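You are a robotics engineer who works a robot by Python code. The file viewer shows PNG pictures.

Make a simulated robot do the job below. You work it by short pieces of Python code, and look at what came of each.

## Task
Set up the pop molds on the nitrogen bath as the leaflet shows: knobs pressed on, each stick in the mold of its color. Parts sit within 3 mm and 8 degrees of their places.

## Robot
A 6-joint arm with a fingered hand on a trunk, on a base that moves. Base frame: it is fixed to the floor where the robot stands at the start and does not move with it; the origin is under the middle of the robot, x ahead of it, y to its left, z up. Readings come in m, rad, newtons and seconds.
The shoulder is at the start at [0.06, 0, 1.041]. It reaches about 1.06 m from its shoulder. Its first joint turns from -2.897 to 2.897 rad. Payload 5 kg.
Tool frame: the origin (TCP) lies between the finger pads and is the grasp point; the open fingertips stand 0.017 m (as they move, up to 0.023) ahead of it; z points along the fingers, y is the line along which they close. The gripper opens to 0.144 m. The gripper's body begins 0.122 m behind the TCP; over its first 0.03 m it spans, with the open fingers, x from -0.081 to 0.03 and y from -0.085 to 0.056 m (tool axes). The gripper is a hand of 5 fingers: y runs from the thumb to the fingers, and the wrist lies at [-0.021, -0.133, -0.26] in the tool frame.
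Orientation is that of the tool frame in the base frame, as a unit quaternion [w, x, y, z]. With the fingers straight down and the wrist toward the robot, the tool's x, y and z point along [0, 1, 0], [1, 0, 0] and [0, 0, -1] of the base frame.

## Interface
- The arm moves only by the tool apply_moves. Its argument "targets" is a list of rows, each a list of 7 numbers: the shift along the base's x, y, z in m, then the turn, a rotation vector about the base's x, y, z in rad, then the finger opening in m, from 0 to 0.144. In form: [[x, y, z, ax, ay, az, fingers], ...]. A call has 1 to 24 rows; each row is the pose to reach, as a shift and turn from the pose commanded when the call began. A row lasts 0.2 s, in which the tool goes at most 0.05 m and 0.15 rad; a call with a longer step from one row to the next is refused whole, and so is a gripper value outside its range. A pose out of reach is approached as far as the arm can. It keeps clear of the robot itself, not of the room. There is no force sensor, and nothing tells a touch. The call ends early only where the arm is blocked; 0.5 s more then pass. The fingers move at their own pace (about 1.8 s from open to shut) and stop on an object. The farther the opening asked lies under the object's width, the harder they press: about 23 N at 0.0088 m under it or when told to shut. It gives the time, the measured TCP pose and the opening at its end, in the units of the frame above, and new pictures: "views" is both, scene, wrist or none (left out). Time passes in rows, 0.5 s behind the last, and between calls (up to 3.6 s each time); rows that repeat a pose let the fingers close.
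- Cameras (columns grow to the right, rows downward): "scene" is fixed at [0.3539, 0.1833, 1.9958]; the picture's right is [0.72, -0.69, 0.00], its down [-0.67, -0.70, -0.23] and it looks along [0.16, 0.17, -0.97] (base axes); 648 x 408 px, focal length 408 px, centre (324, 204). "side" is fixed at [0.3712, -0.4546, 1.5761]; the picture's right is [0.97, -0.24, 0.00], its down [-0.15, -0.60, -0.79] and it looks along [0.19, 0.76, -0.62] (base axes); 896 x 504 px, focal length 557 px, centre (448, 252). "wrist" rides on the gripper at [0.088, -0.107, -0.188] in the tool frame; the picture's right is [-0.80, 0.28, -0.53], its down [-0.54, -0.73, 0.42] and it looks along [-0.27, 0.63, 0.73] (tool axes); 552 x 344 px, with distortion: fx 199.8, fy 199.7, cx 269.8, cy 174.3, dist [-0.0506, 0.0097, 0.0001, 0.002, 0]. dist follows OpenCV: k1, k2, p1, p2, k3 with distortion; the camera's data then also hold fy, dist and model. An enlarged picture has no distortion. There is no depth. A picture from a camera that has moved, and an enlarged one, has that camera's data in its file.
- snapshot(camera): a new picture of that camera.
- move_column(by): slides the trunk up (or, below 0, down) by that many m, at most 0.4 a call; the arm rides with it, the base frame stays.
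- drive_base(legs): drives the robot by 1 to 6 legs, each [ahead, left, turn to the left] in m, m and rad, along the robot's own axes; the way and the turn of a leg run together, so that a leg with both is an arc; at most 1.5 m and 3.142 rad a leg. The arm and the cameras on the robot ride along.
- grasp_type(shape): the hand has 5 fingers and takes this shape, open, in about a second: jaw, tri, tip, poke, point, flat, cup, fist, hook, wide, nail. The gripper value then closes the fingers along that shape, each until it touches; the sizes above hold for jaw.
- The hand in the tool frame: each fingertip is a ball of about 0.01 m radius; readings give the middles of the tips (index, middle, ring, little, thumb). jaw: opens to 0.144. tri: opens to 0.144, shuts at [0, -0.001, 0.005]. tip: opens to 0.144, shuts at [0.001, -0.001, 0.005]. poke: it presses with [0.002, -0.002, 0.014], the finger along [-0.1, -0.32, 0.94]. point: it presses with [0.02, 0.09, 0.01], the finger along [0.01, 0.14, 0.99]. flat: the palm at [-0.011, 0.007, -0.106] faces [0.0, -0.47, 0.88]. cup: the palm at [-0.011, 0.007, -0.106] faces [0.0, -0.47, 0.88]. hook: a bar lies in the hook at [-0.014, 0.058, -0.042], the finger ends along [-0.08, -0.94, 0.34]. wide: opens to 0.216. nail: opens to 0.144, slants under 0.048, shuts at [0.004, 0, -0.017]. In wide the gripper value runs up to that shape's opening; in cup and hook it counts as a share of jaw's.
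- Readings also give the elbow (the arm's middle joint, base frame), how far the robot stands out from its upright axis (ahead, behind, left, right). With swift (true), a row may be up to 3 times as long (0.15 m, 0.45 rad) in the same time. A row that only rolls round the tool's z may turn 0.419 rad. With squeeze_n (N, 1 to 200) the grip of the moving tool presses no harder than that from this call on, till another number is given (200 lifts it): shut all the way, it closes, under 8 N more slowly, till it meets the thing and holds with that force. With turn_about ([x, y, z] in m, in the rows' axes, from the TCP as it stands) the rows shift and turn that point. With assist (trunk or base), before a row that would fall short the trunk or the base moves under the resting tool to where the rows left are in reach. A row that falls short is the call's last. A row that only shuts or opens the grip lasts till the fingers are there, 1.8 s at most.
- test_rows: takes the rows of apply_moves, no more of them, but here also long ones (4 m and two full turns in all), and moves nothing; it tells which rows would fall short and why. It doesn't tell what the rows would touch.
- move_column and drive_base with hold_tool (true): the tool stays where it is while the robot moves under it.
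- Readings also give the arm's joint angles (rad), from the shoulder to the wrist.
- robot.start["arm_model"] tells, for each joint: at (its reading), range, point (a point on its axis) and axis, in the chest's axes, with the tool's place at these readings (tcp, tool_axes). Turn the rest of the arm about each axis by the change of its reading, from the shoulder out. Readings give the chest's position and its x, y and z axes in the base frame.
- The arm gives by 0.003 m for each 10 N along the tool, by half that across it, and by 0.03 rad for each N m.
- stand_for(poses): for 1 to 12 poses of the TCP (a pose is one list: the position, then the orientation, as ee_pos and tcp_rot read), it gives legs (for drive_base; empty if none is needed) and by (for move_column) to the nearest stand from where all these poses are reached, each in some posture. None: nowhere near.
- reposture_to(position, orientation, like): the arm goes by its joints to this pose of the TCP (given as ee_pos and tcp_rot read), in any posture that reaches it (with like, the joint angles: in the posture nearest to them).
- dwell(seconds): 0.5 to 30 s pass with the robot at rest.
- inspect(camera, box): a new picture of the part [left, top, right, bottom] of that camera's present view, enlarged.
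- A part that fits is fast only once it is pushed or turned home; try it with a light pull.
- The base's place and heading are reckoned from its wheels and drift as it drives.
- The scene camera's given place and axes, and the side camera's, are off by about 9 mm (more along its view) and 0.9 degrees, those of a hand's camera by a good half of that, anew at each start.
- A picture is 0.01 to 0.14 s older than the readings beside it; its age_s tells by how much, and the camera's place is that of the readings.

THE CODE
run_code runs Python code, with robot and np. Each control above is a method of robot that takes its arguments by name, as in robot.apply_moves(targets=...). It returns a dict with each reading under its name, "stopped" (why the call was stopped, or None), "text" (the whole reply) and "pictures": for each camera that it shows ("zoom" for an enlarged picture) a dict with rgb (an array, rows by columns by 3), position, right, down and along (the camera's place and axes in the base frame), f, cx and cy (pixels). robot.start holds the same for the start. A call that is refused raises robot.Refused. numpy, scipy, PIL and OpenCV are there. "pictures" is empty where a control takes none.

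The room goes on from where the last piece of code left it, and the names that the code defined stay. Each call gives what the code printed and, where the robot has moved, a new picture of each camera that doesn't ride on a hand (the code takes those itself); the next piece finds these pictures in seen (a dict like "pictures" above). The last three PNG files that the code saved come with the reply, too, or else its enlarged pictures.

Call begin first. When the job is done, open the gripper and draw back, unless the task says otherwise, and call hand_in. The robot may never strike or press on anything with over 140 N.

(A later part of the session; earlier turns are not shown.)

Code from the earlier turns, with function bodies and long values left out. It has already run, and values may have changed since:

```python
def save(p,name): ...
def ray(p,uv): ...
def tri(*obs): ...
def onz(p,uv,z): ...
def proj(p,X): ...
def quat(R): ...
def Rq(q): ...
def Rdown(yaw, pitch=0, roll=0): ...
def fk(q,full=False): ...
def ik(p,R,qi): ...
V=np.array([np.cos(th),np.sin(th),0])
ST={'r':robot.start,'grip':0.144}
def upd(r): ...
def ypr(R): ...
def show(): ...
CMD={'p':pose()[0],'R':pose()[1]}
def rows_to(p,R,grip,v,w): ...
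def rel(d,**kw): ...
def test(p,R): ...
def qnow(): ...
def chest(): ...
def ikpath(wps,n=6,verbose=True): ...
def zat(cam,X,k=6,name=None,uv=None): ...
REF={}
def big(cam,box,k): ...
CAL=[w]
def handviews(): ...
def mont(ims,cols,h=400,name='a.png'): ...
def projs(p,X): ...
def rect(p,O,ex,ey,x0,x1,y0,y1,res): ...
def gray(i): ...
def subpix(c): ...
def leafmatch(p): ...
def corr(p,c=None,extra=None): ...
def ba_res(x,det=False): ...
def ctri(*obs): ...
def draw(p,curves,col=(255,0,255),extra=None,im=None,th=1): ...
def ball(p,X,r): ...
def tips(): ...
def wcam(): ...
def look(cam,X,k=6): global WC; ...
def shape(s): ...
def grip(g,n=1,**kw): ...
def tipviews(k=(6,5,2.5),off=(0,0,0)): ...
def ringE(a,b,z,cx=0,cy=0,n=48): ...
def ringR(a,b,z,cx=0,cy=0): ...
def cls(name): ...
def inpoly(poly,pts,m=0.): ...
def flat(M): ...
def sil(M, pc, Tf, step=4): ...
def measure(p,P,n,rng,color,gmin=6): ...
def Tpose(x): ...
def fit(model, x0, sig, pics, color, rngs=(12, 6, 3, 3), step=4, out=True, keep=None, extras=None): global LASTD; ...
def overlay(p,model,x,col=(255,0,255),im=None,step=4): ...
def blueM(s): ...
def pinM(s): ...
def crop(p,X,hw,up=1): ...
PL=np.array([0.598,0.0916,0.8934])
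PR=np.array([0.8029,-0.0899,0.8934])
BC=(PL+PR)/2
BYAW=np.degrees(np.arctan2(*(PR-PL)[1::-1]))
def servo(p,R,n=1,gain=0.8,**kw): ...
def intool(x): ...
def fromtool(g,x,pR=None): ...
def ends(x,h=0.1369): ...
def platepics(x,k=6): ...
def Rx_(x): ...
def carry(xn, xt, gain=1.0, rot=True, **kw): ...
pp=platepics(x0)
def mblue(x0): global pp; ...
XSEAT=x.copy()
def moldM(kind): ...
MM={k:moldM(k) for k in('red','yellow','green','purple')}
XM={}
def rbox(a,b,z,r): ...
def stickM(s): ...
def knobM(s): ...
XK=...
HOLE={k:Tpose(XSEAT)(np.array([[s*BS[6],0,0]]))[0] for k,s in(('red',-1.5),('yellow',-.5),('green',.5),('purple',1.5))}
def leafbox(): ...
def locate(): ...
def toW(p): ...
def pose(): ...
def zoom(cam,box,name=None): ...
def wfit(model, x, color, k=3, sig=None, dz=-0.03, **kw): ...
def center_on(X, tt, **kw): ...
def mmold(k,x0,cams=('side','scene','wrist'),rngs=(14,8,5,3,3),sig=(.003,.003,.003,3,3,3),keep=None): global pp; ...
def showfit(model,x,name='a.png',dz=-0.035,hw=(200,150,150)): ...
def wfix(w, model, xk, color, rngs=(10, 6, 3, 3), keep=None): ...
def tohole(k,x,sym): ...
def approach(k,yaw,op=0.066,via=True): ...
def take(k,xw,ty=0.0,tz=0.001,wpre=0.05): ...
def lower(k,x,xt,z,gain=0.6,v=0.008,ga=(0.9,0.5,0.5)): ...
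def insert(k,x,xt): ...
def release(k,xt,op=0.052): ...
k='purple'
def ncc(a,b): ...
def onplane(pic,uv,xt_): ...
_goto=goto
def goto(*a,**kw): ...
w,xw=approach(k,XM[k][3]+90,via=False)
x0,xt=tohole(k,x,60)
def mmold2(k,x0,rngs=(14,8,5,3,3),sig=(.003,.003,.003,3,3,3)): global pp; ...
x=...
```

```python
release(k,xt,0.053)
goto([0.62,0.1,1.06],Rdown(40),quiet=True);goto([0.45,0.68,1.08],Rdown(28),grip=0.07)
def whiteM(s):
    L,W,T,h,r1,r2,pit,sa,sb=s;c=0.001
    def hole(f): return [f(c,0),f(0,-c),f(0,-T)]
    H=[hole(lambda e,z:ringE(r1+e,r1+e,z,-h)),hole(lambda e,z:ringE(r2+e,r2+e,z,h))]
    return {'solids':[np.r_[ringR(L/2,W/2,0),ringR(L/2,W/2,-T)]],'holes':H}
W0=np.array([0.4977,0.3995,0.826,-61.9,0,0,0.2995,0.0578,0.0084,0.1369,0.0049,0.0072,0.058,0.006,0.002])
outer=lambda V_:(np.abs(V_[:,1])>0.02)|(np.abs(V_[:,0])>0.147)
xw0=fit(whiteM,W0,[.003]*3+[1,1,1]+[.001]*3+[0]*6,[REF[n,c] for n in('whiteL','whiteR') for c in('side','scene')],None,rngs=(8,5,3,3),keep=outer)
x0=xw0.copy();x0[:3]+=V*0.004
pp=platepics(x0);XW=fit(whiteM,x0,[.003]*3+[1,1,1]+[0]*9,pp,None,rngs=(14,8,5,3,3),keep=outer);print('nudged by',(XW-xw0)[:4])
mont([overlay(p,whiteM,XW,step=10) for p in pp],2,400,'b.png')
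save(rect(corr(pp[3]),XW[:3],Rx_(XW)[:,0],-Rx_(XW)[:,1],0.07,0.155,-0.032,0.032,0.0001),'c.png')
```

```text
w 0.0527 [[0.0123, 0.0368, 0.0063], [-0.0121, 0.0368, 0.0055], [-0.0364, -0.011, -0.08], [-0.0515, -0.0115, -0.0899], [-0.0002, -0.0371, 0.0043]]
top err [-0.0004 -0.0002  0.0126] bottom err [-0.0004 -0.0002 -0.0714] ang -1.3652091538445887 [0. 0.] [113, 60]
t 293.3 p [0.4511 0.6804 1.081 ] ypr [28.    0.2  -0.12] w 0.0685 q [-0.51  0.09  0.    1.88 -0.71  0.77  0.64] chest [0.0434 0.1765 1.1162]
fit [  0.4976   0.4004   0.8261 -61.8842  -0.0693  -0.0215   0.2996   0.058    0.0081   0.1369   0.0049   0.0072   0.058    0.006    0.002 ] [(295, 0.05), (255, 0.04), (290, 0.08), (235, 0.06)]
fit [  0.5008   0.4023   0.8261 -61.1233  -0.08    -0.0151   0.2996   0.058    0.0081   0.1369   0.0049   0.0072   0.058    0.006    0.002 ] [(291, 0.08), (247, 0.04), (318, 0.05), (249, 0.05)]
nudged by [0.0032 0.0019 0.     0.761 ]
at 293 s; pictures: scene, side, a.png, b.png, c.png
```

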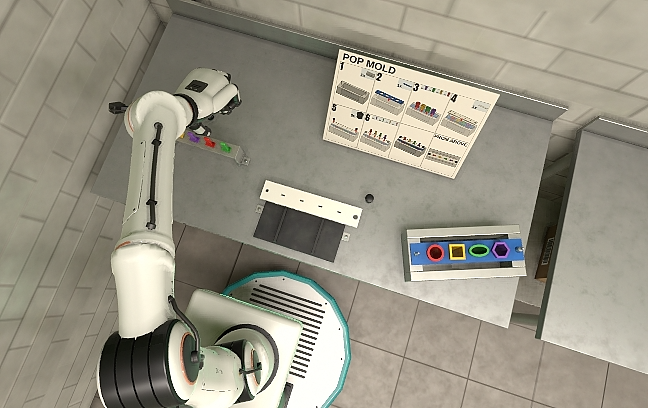

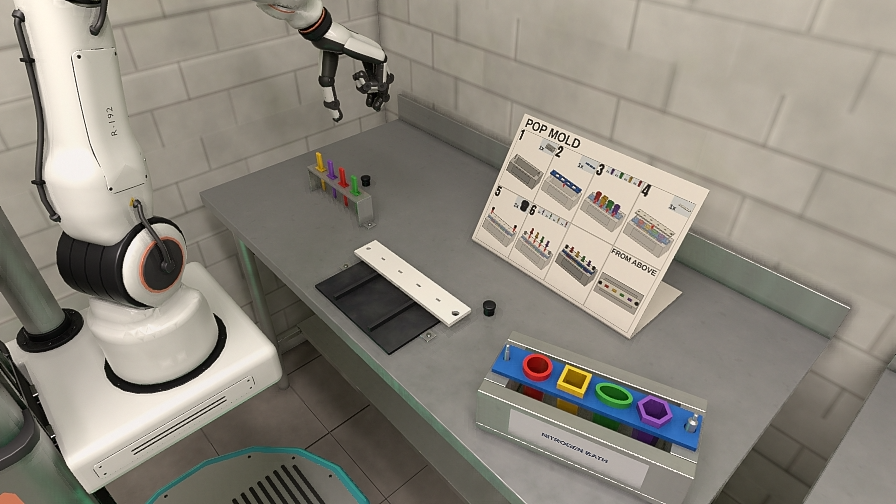

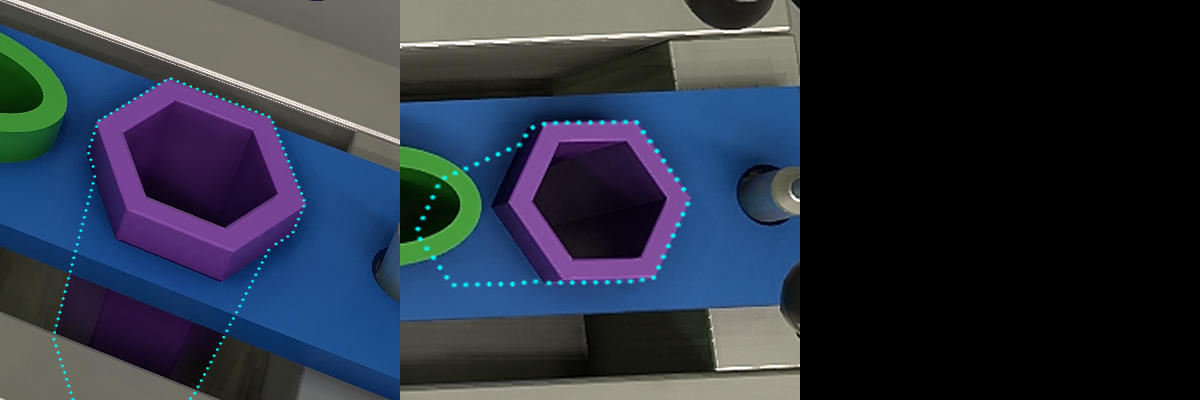

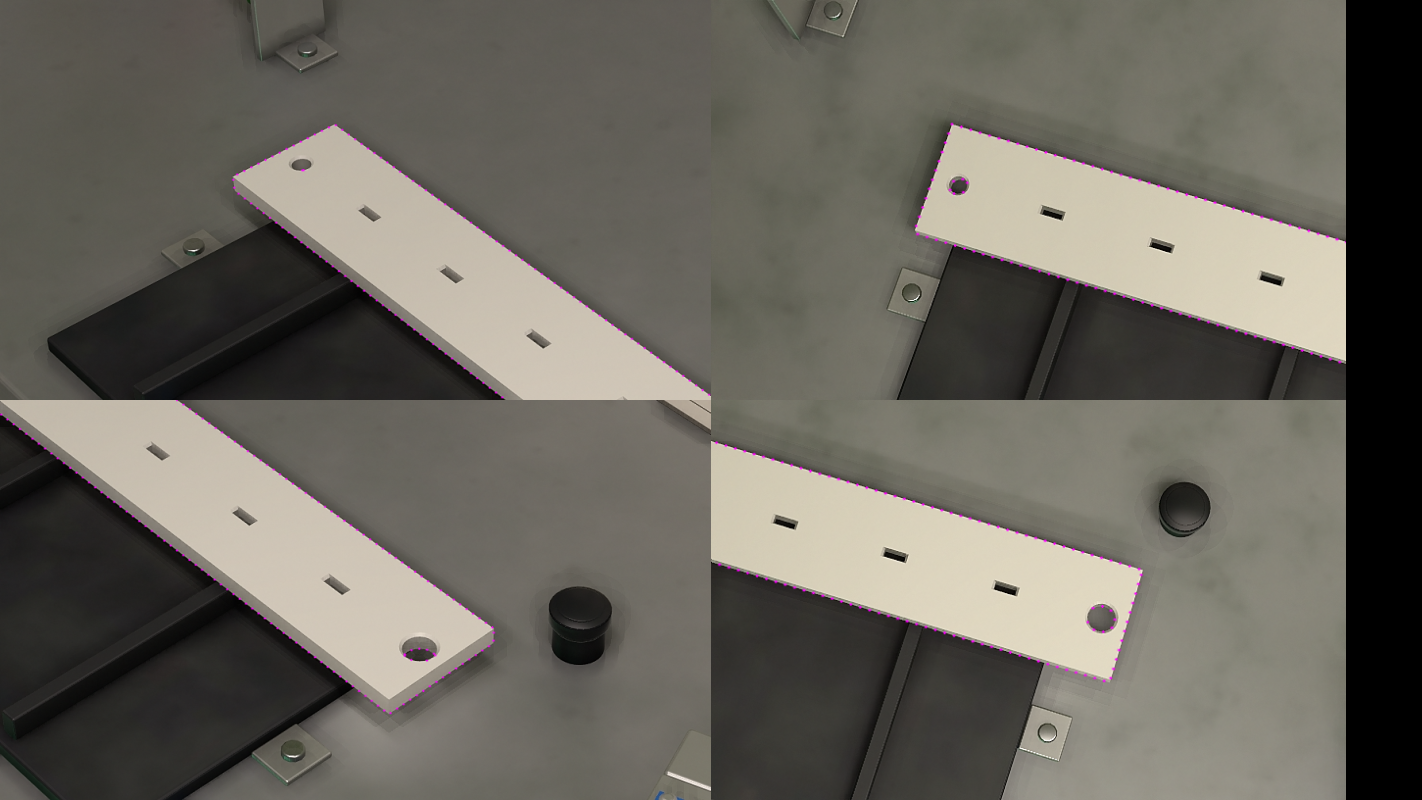

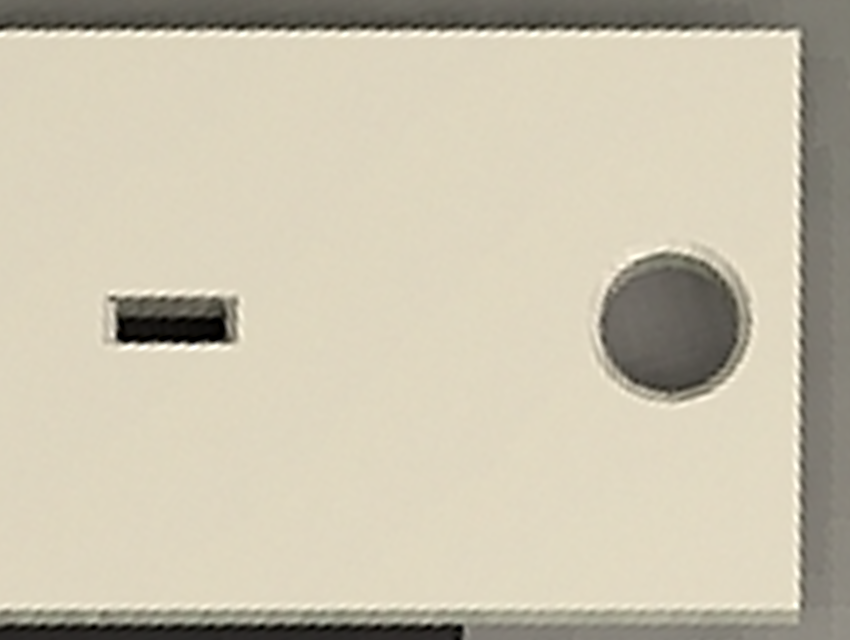

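```python
c,C=chest();Rw=Rdown(XW[3]+90)
for dz in (-0.16,-0.1,0,0.06):
    q=np.array([0.1,0.0,0,2.2,0,0.6,0]);print('trunk',dz)
    for z in (1.0,0.9,0.827):
        q,e=ik(C.T@(np.r_[XW[:2],z]-c-[0,0,dz]),C.T@Rw,q);print('  ',z,q.round(2),round(e,4))
    q,e=ik(C.T@(np.r_[BC[:2],0.93]-c-[0,0,dz]),C.T@Rdown(48.5),np.array([1,0.6,0,1.4,0.4,1.3,-2.1]));print('   bath',q.round(2),round(e,4))
    q,e=ik(C.T@(np.r_[XK[0][:2],0.82]-c-[0,0,dz]),C.T@Rdown(10),np.array([0.4,0.4,0,2.1,0.4,0.4,-0.5]));print('   k1',q.round(2),round(e,4))
```

```text
trunk -0.16
   1.0 [ 0.13 -0.37  0.    2.13 -0.11  0.86 -0.42] 0.0
   0.9 [ 0.13 -0.3   0.    2.33  0.03  0.55 -0.41] 0.0
   0.827 [ 0.13 -0.19  0.    2.43  0.23  0.31 -0.48] 0.0
   bath [ 1.04  0.52  0.    1.28  0.22  1.52 -2.01] 0.0
   k1 [ 0.39  0.09  0.    2.15  0.08  0.3  -0.28] 0.0
trunk -0.1
   1.0 [ 0.13 -0.34  0.    2.26 -0.03  0.68 -0.4 ] 0.0
   0.9 [ 0.13 -0.21  0.    2.41  0.18  0.36 -0.45] 0.0
   0.827 [ 0.13 -0.05  0.    2.48  0.81  0.12 -0.98] 0.0
   bath [ 1.04  0.56  0.    1.37  0.3   1.39 -2.04] 0.0
   k1 [ 0.39  0.2   0.    2.2   0.34  0.12 -0.45] 0.0
trunk 0
   1.0 [ 0.13 -0.21  0.    2.41  0.18  0.36 -0.45] 0.0
   0.9 [ 0.13  0.02  0.    2.49  1.72  0.09 -1.87] 0.0
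   0.827 [ 0.13  0.24  0.    2.5   2.74  0.29 -3.  ] 0.0004
   bath [ 1.04  0.66  0.    1.46  0.43  1.21 -2.13] 0.0
   k1 [ 0.39  0.43  0.    2.21 -0.23 -0.17  0.26] 0.0
trunk 0.06
   1.0 [ 0.13 -0.09  0.    2.47  0.58  0.16 -0.76] 0.0
   0.9 [ 0.13  0.2   0.    2.5  -0.32 -0.25  0.33] 0.0
   0.827 [ 0.13  0.45  0.    2.47 -0.07 -0.49  0.2 ] 0.0
   bath [ 1.04  0.75  0.    1.48  0.5   1.12 -2.19] 0.0
   k1 [ 0.39  0.59  0.    2.18 -0.06 -0.32  0.17] 0.0
at 293 s; pictures: none, as the robot has not moved
```

```python
goto([XW[0],XW[1],1.16],Rw,quiet=True)
upd(robot.move_column(by=-0.17));show();CMD['p'],CMD['R']=pose()
goto([XW[0],XW[1],0.9],Rw,quiet=True);servo([XW[0],XW[1],0.9],Rw,quiet=True) if False else None
goto([XW[0],XW[1],0.852],Rw,v=0.015,hold=3)
w=look('wrist',XW[:3],2);xw=fit(whiteM,XW,[.003]*3+[1,1,1]+[0]*9,[w],None,rngs=(8,5,3,3),keep=outer);print((xw-XW)[:6],intool(xw)[0],intool(XW)[0])
save(overlay(w,whiteM,xw),'a.png');save(tipviews((6,4,3))[0],'b.png')
```

```text
t 299.3 p [0.502  0.4011 0.9909] ypr [28.67 -0.02 -0.26] w 0.0686 q [ 0.13 -0.36  0.    2.13 -0.1   0.86 -0.43] chest [0.0431 0.1758 0.949 ]
t 301.9 p [0.5018 0.4024 0.8519] ypr [28.67  0.33  0.34] w 0.0686 q [ 0.14 -0.24  0.    2.38  0.14  0.44 -0.45] chest [0.0431 0.1758 0.9489]
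fit [  0.5001   0.4025   0.8264 -61.0023   0.0412  -0.1189   0.2996   0.058    0.0081   0.1369   0.0049   0.0072   0.058    0.006    0.002 ] [(225, 0.06)]
[-0.0007  0.0003  0.0003  0.121   0.1213 -0.1038] [ 0.0008 -0.0012  0.0256] [ 0.0002 -0.0008  0.0258]
at 302 s; pictures: scene, side, a.png, b.png
```

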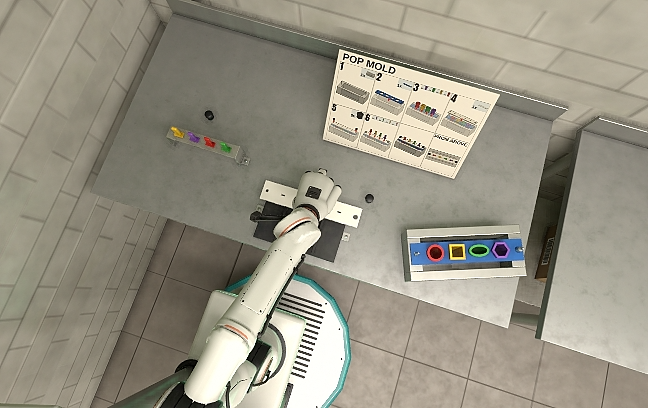

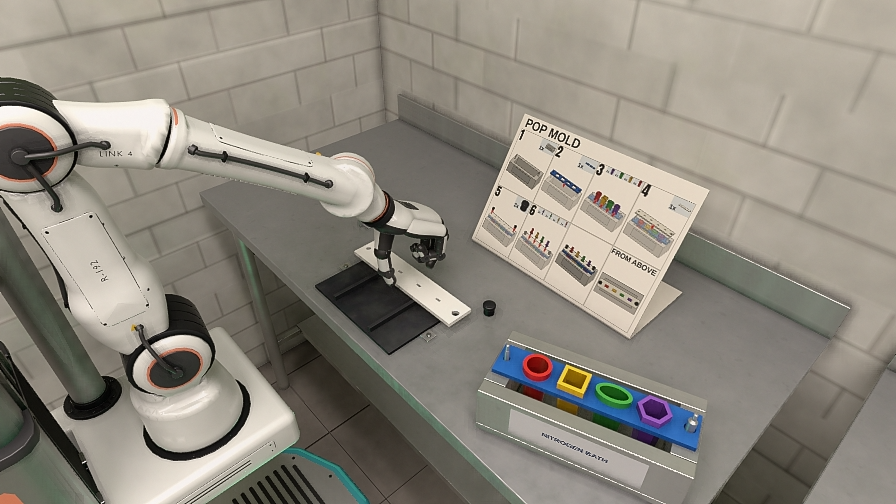

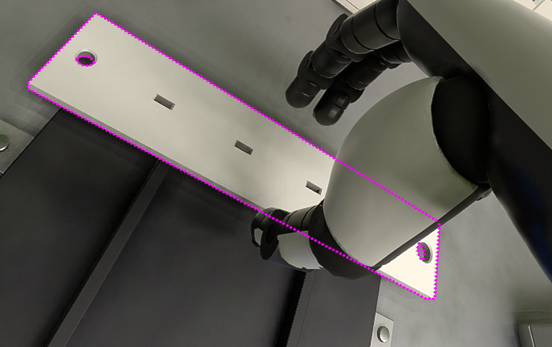

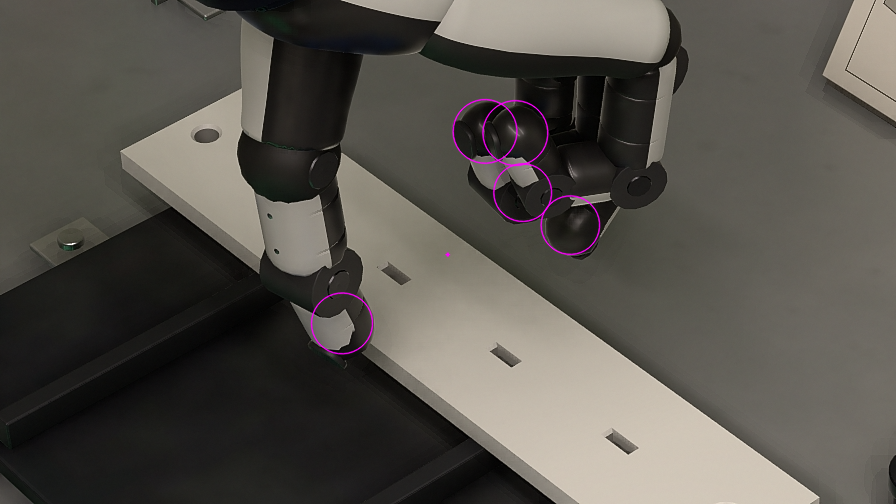

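```python
def mwhite(x0,rngs=(10,6,3,3),ref=True):
    global pp
    pp=platepics(x0);x=fit(whiteM,x0,[.003]*3+[2,2,4]+[0]*9,pp,None,rngs=rngs,keep=outer,out=not ref)
    if ref: print('err',(ends(x)-[PL,PR]).ravel(),'ang',x[3]-BYAW,x[4:6])
    return x
rel([0,0,-0.0242],v=0.005,hold=3)
w=look('wrist',XW[:3],2);xw=fit(whiteM,XW,[.003]*3+[1,1,1]+[0]*9,[w],None,rngs=(8,5,3,3),keep=outer,out=False);print(intool(xw)[0])
grip(0.063,1);grip(0.0,2,squeeze_n=16);show()
rel([0,0,0.02],v=0.005,hold=2)
x0=XW.copy();x0[2]+=0.02;x=mwhite(x0,ref=False);print(intool(x))
mont([overlay(p,whiteM,x,step=10) for p in pp],2,400)
```

```text
t 303.6 p [0.5009 0.4029 0.8277] ypr [28.67  0.33  0.34] w 0.0686 q [ 0.14 -0.2   0.    2.41  0.21  0.35 -0.49] chest [0.0432 0.1758 0.9489]
[ 0.0013 -0.0004  0.0022]
w 0.062 [[0.0123, 0.0412, 0.0065], [-0.0117, 0.0414, 0.0062], [-0.0359, -0.0103, -0.0791], [-0.0518, -0.012, -0.0878], [-0.0001, -0.0421, 0.0038]]
w 0.0527 [[0.0123, 0.0364, 0.0064], [-0.0133, 0.0363, 0.0048], [-0.0353, -0.0091, -0.0889], [-0.0502, -0.0089, -0.0971], [0.0003, -0.0378, 0.0041]]
t 306.2 p [0.5009 0.4029 0.8275] ypr [28.67  0.33  0.34] w 0.0527 q [ 0.14 -0.2   0.    2.41  0.22  0.35 -0.49] chest [0.0432 0.1758 0.9489]
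t 307.6 p [0.501  0.4024 0.8457] ypr [28.67  0.33  0.34] w 0.0527 q [ 0.14 -0.23  0.    2.39  0.15  0.42 -0.46] chest [0.0432 0.1758 0.9489]
fit [  0.5022   0.4025   0.8457 -61.2822  -0.6273   0.0226   0.2996   0.058    0.0081   0.1369   0.0049   0.0072   0.058    0.006    0.002 ] [(243, 0.1), (198, 0.11), (301, 0.09), (192, 0.18)]
(array([-0.0005,  0.0012,  0.    ]), array([[-0.9999,  0.0009,  0.0168],
       [ 0.0008,  1.    , -0.0062],
       [-0.0168, -0.0062, -0.9998]]))
at 308 s; pictures: scene, side, a.png
```

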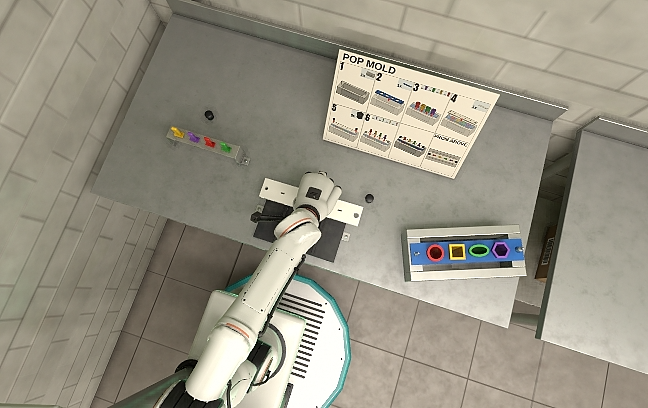

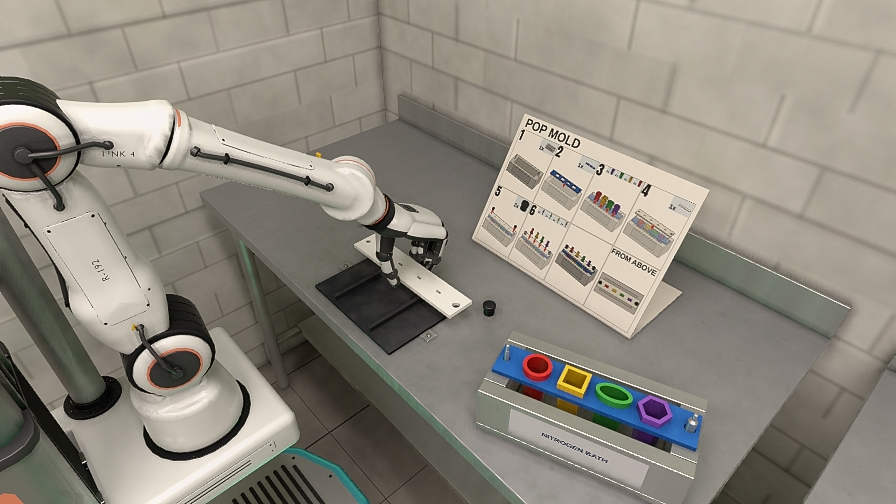

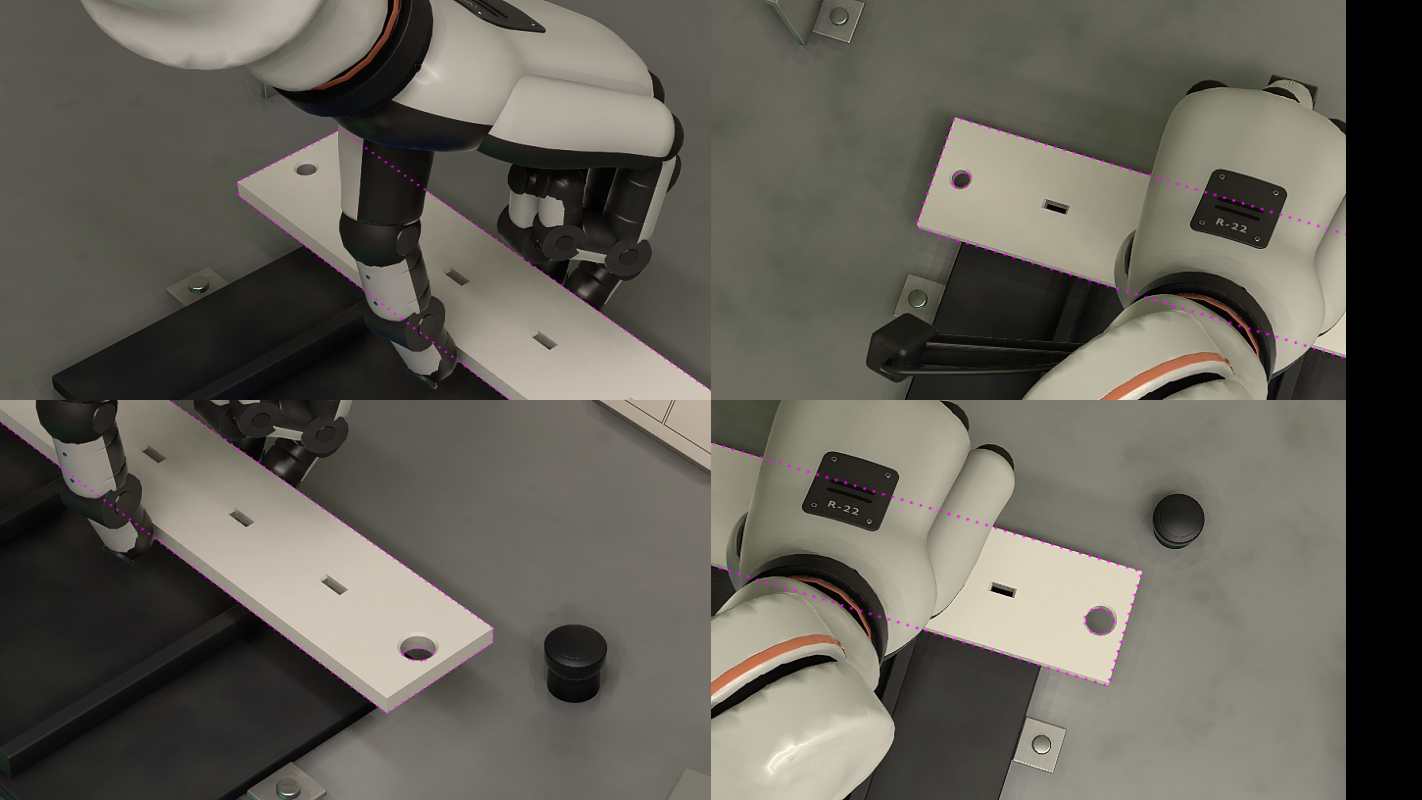

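```python
g=intool(x);WS=XW[6:].copy()
rel([0,0,0.15],v=0.025,quiet=True)
xt=np.r_[BC[:2],1.0,BYAW,0,0,WS];carry(fromtool(g,x),xt,v=0.025,w=0.05,quiet=True)
xt[2]=0.952;carry(fromtool(g,x),xt,v=0.015,hold=3)
x=mwhite(fromtool(g,x),rngs=(14,10,6,3,3))
mont([overlay(p,whiteM,x,step=10) for p in pp],2,400)
```

```text
t 315.7 p [0.6988 0.0007 0.9536] ypr [48.64  0.56  0.52] w 0.052 q [ 1.03  0.52  0.    1.19  0.16  1.62 -1.99] chest [0.044  0.1744 0.9493]
err [-0.0014 -0.0008  0.0601 -0.001  -0.0005  0.0592] ang 0.10832153053819127 [ 0.1757 -0.5061]
at 316 s; pictures: scene, side, a.png
```

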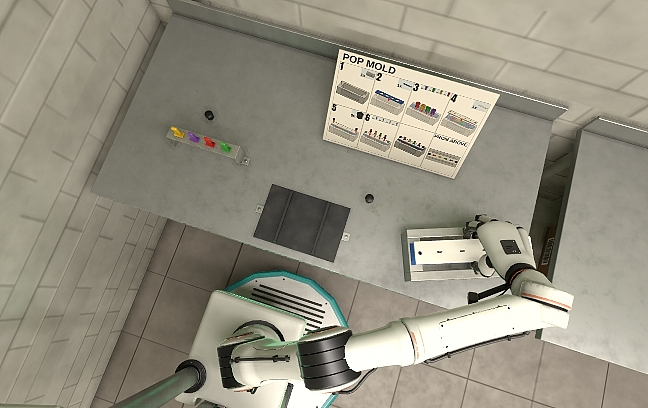

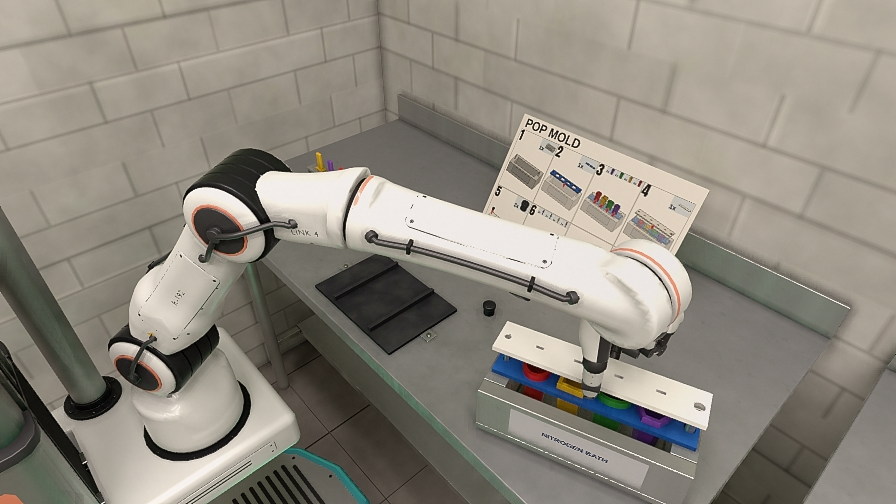

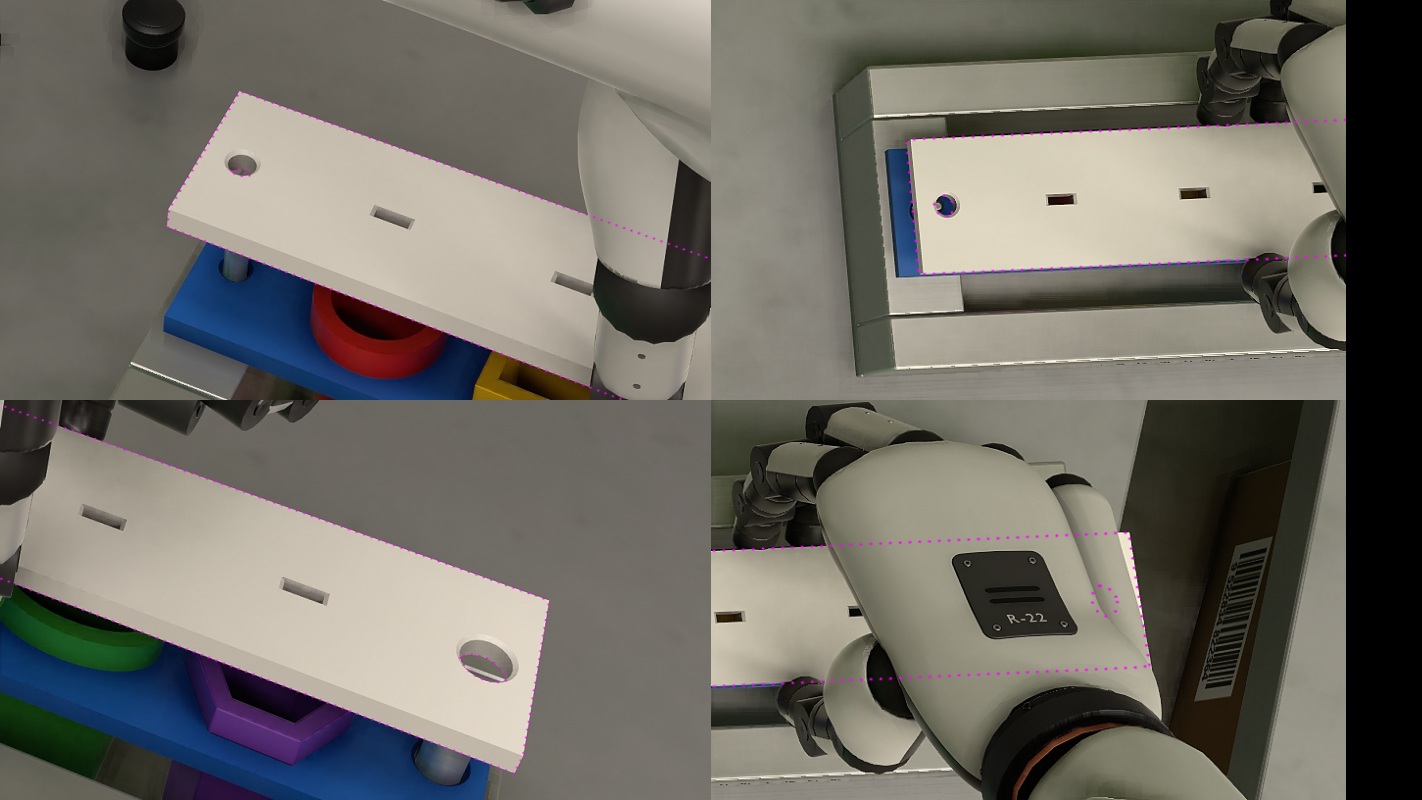

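```python
def lowerW(x,z,gain=0.7,v=0.003):
    t=x.copy();t[:2]+=gain*(xt[:2]-x[:2]);t[2]=z;t[3:6]+=gain*(xt[3:6]-x[3:6])
    carry(x,t,v=v,hold=3);return mwhite(t)
x=lowerW(x,0.945)
for z in (0.933,0.9225):
    if np.abs((ends(x)-[PL,PR])[:,:2]).max()<0.0014: x=lowerW(x,z,0.5)
mont([overlay(p,whiteM,x,step=10) for p in pp[:3]],2,400)
```

```text
t 317.0 p [ 0.6995 -0.0008  0.9457] ypr [48.64  0.13  0.68] w 0.0515 q [ 1.04  0.52  0.    1.21  0.18  1.6  -2.  ] chest [0.044  0.1743 0.9493]
err [-0.0021 -0.0018  0.0524  0.0004  0.0009  0.051 ] ang 0.766052547459779 [ 0.2946 -0.0406]
at 317 s; pictures: scene, side, a.png
```

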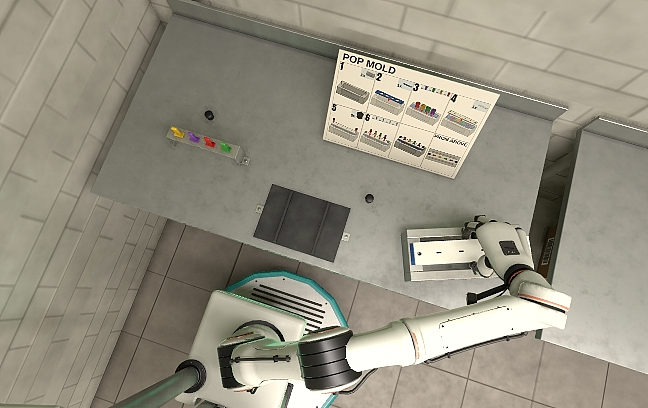

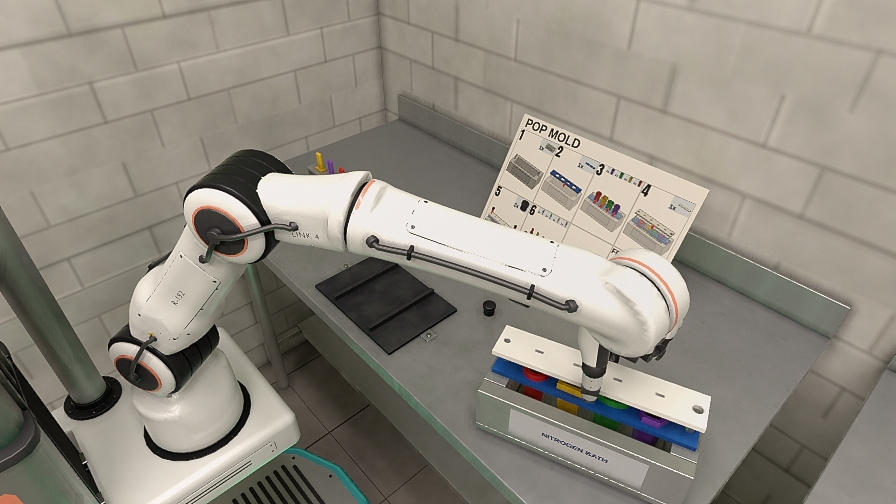

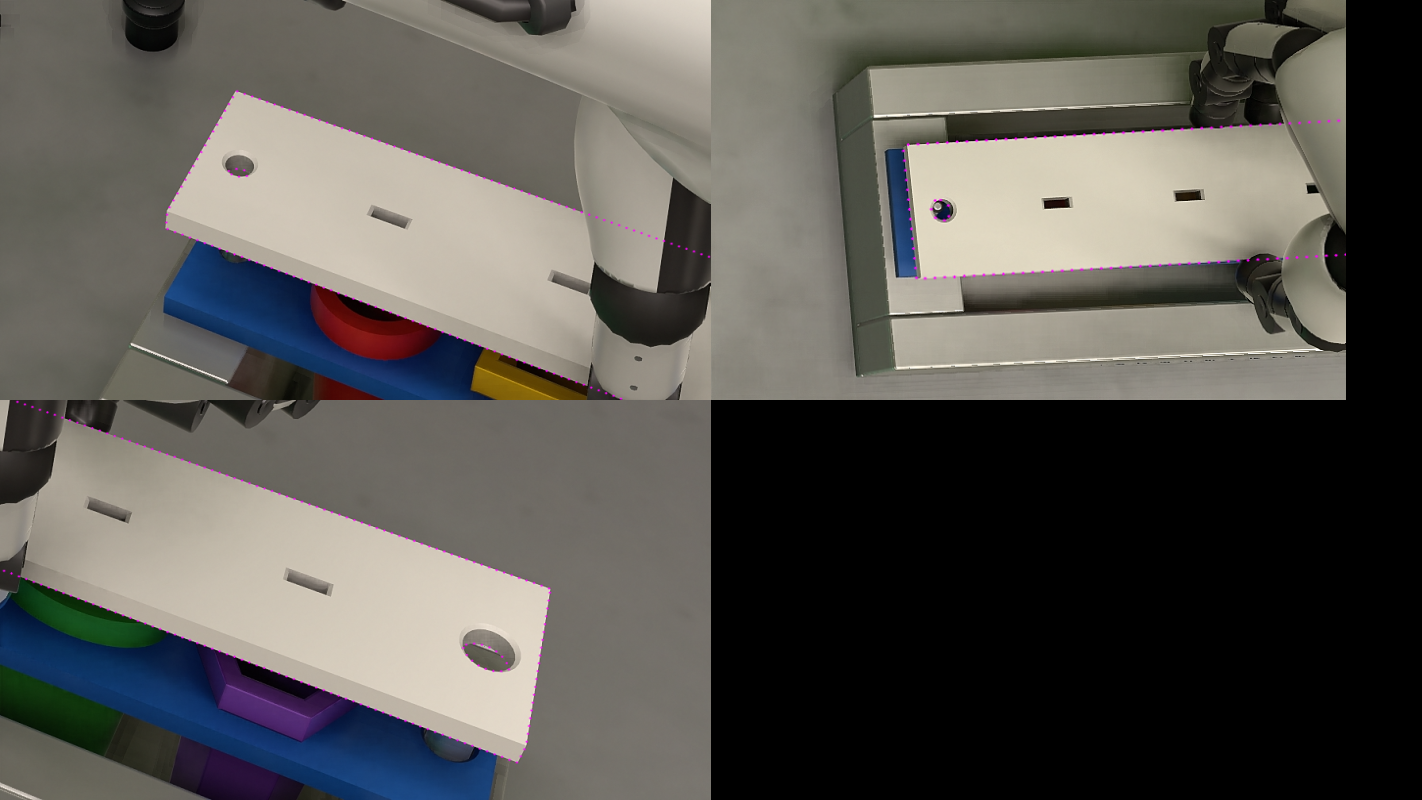

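```python
for i in range(4):
    if np.abs((ends(x)-[PL,PR])[:,:2]).max()<0.0008: break
    x=lowerW(x,0.945,0.8)
for z in (0.933,0.9225):
    if np.abs((ends(x)-[PL,PR])[:,:2]).max()<0.0013: x=lowerW(x,z,0.4)
mont([overlay(p,whiteM,x,step=10) for p in pp[:3]],2,400)
```

```text
t 317.9 p [ 0.701  -0.0003  0.9452] ypr [48.06  0.19  0.17] w 0.0515 q [ 1.03  0.52  0.    1.22  0.19  1.58 -1.99] chest [0.044  0.1743 0.9493]
err [-0.0005 -0.0002  0.0513  0.0005  0.0008  0.0518] ang 0.30470498925653544 [-0.1164 -0.0956]
t 318.8 p [ 0.701  -0.0014  0.9454] ypr [47.55  0.23  0.28] w 0.0515 q [ 1.04  0.51  0.    1.23  0.19  1.57 -1.98] chest [0.044  0.1743 0.9493]
err [-0.     -0.      0.0519 -0.0006 -0.0008  0.052 ] ang -0.19920077526190738 [-0.0373 -0.1086]
t 320.5 p [ 0.7    -0.0003  0.9337] ypr [47.55  0.23  0.28] w 0.0515 q [ 1.03  0.52  0.    1.25  0.21  1.54 -1.98] chest [0.044  0.1743 0.9493]
err [ 0.0009  0.0013  0.039  -0.001  -0.001   0.0394] ang -0.6190489429418733 [-0.0942 -0.0432]
t 322.0 p [0.7001 0.0011 0.9243] ypr [48.17  0.12  0.32] w 0.0515 q [ 1.03  0.52  0.    1.26  0.21  1.53 -2.  ] chest [0.044  0.1743 0.9493]
err [ 0.0003  0.0001  0.0287 -0.     -0.0004  0.0293] ang -0.1255485667263585 [-0.1325 -0.0954]
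at 322 s; pictures: scene, side, a.png
```

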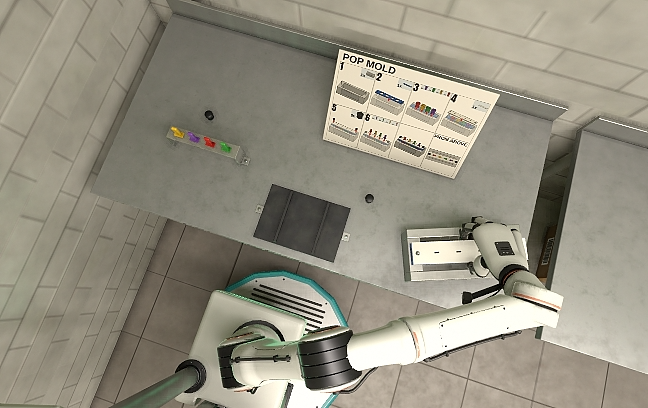

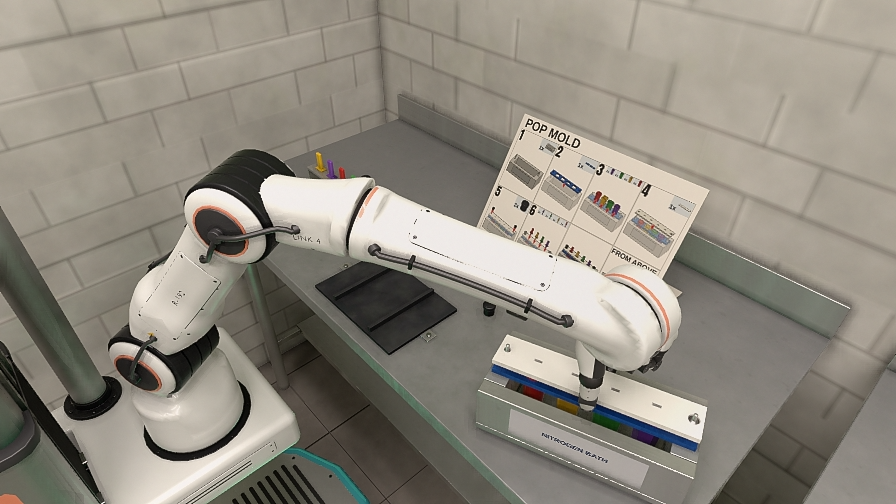

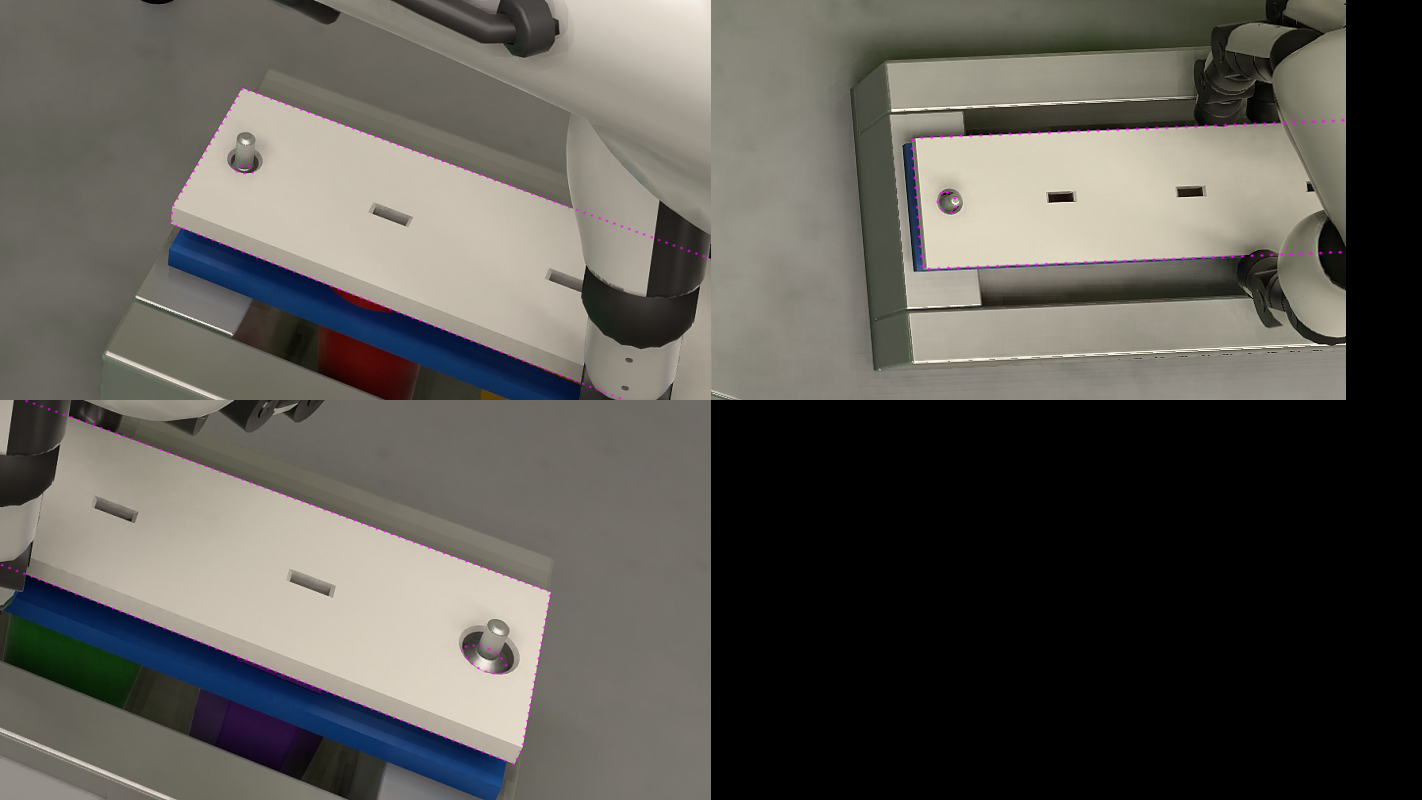

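```python
rel([0,0,-0.0005],quiet=True)
grip(0.068,2)
rel([0,0,0.03],v=0.008,quiet=True);rel([0,0,0.06],quiet=True)
goto([0.52,0.36,1.0],Rdown(20),hold=2)
xt[2]=0.9218;XWS=mwhite(xt)
mont([overlay(p,whiteM,XWS,step=10) for p in pp],2,400)
w=look('wrist',XK[0][:3],6);save(w,'b.png')
```

```text
w 0.068 [[0.0115, 0.0437, 0.0054], [-0.0126, 0.0446, 0.0055], [-0.0349, -0.0088, -0.0797], [-0.0517, -0.0115, -0.0903], [0.0001, -0.0461, 0.0043]]
t 330.6 p [0.5214 0.3604 0.9995] ypr [20.11  0.    0.  ] w 0.0677 q [ 0.22 -0.37  0.    2.12 -0.17  0.88 -0.33] chest [0.0421 0.1755 0.9488]
err [-0.0005  0.0004  0.0277 -0.0005  0.0003  0.0281] ang -0.00017409424336989332 [-0.0891 -0.0476]
at 331 s; pictures: scene, side, a.png, b.png
```

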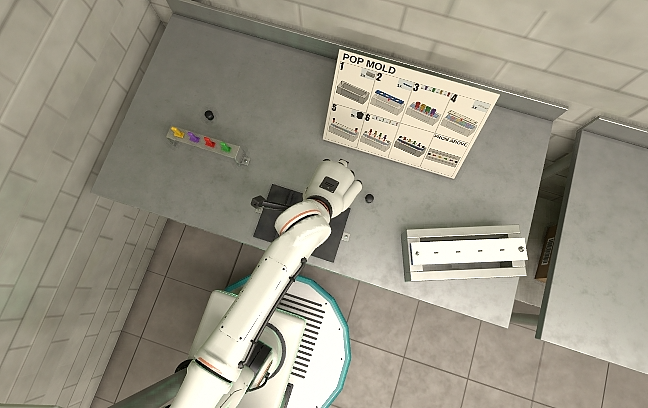

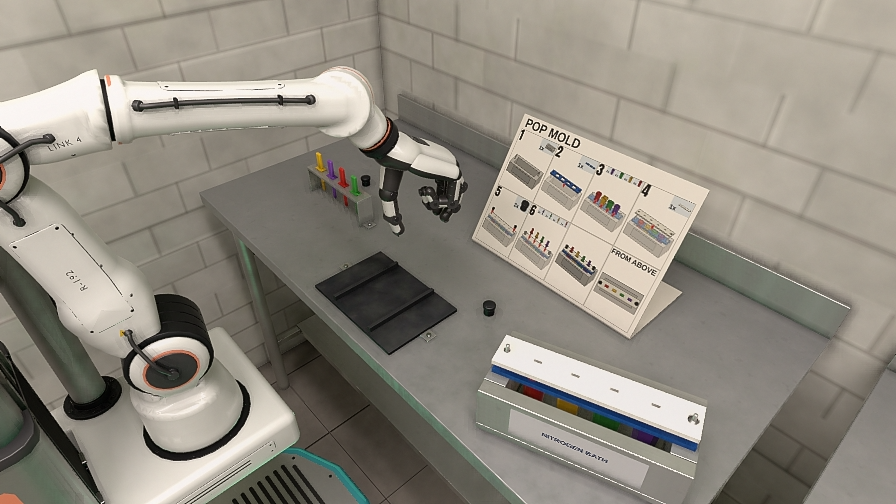

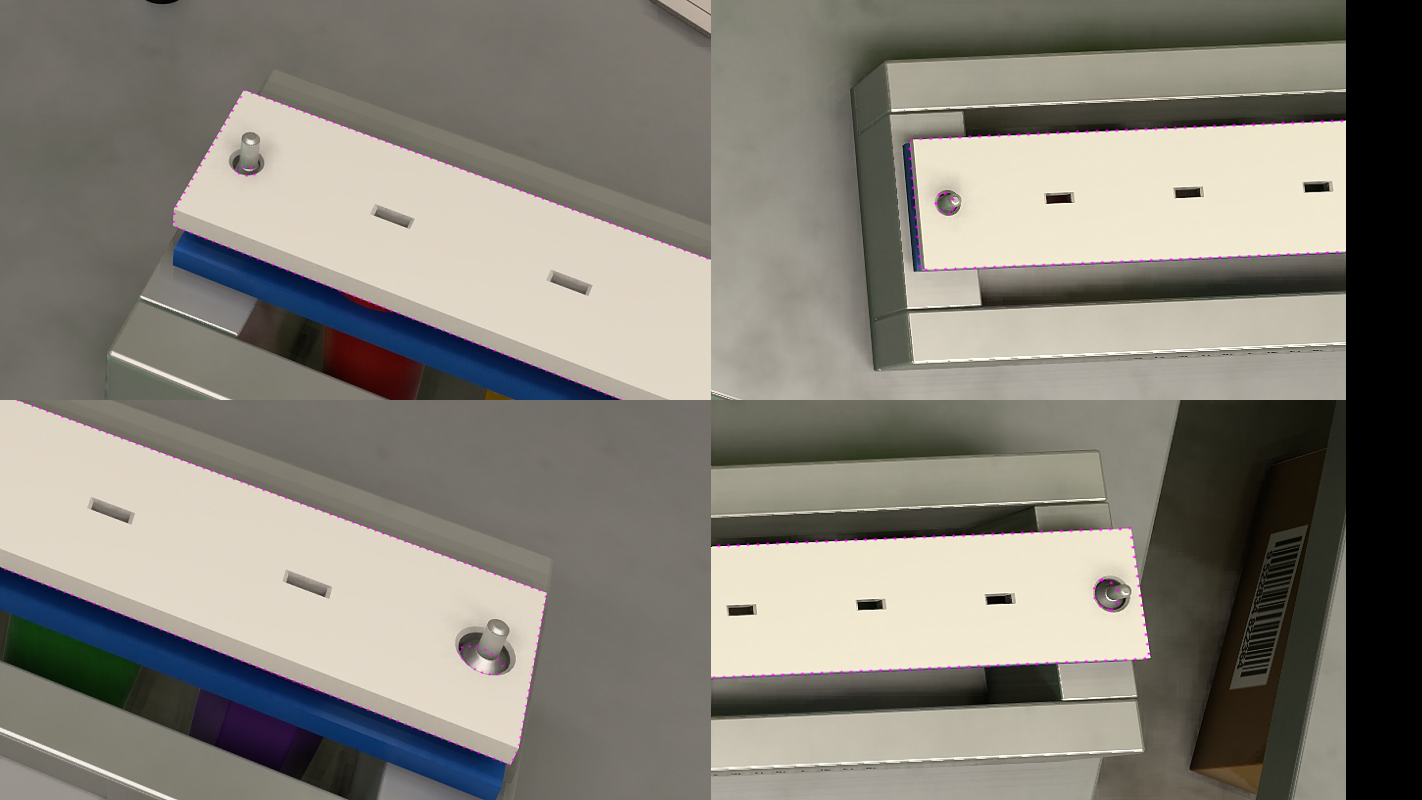

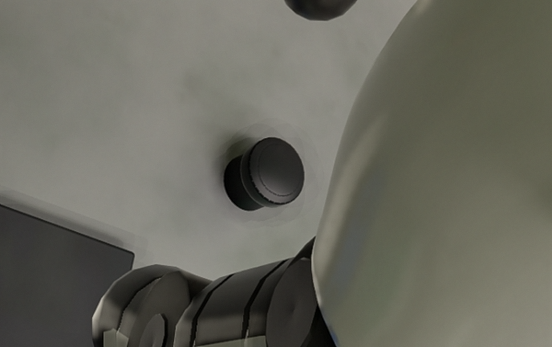

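```python
def knobM(s):
    R,hc,r,H=s
    return {'solids':[np.r_[ringE(R-.004,R-.004,0),ringE(R-.0012,R-.0012,-.0009),ringE(R,R,-.0025),ringE(R,R,-hc)],np.r_[ringE(r,r,-hc),ringE(r,r,-H+0.0005),ringE(r-.0005,r-.0005,-H)]]}
ps=[REF['knob1','side'],REF['knob1','scene'],CAL[2],CAL[3],CAL[5],CAL[6]]
XK[0]=fit(knobM,XK[0],[.002]*3+[0,0,0]+[.002]*4,ps,None,rngs=(4,3,3),step=2)
KS=XK[0][6:].copy();XK[1][6:]=KS
XK[1]=fit(knobM,XK[1],[.002]*3+[0,0,0]+[0]*4,[REF['sticks','side'],REF['yel','scene'],CAL[1]],None,rngs=(4,3,3),step=2)
Rk=Rdown(15)
goto(XK[0][:3]+[0,0,0.1],Rk,grip=0.045,quiet=True);goto(XK[0][:3]+[0,0,0.028],Rk,v=0.015,hold=3);print(ST['r']['fingertips'])
w,xw=wfit(knobM,XK[0],None,k=5,dz=-0.01,sig=[.002,.002,.001,0,0,0],rngs=(8,5,3,3))
mont([overlay(crop(ps[0],XK[0][:3]-[0,0,.012],70,3),knobM,XK[0],step=10),overlay(crop(ps[3],XK[0][:3]-[0,0,.012],45,4),knobM,XK[0],step=10),overlay(w,knobM,xw,step=8)],3,340)
save(tipviews((6,4,3))[0],'b.png')
```

```text
fit [0.6381 0.2939 0.8224 0.     0.     0.     0.013  0.0042 0.0108 0.0245] [(144, 0.17), (80, 0.14), (59, 0.15), (75, 0.16), (76, 0.14), (57, 0.08)]
fit [0.4691 0.8328 0.8213 0.     0.     0.     0.013  0.0042 0.0108 0.0245] [(110, 0.26), (87, 0.15), (75, 0.18)]
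t 334.2 p [0.6398 0.2941 0.8483] ypr [15.28  0.28  0.36] w 0.0442 q [ 0.42  0.05  0.    2.1   0.22  0.44 -0.57] chest [0.0426 0.1754 0.9488]
[[0.012, 0.0323, 0.005], [-0.012, 0.0323, 0.0043], [-0.0343, -0.0092, -0.0789], [-0.0519, -0.0122, -0.0885], [-0.0003, -0.0334, 0.0046]]
wrist sees shift [-0.0009  0.0009  0.      0.      0.      0.    ] 113 in tool [ 0.0012 -0.0022  0.0259]
at 334 s; pictures: scene, side, a.png, b.png
```

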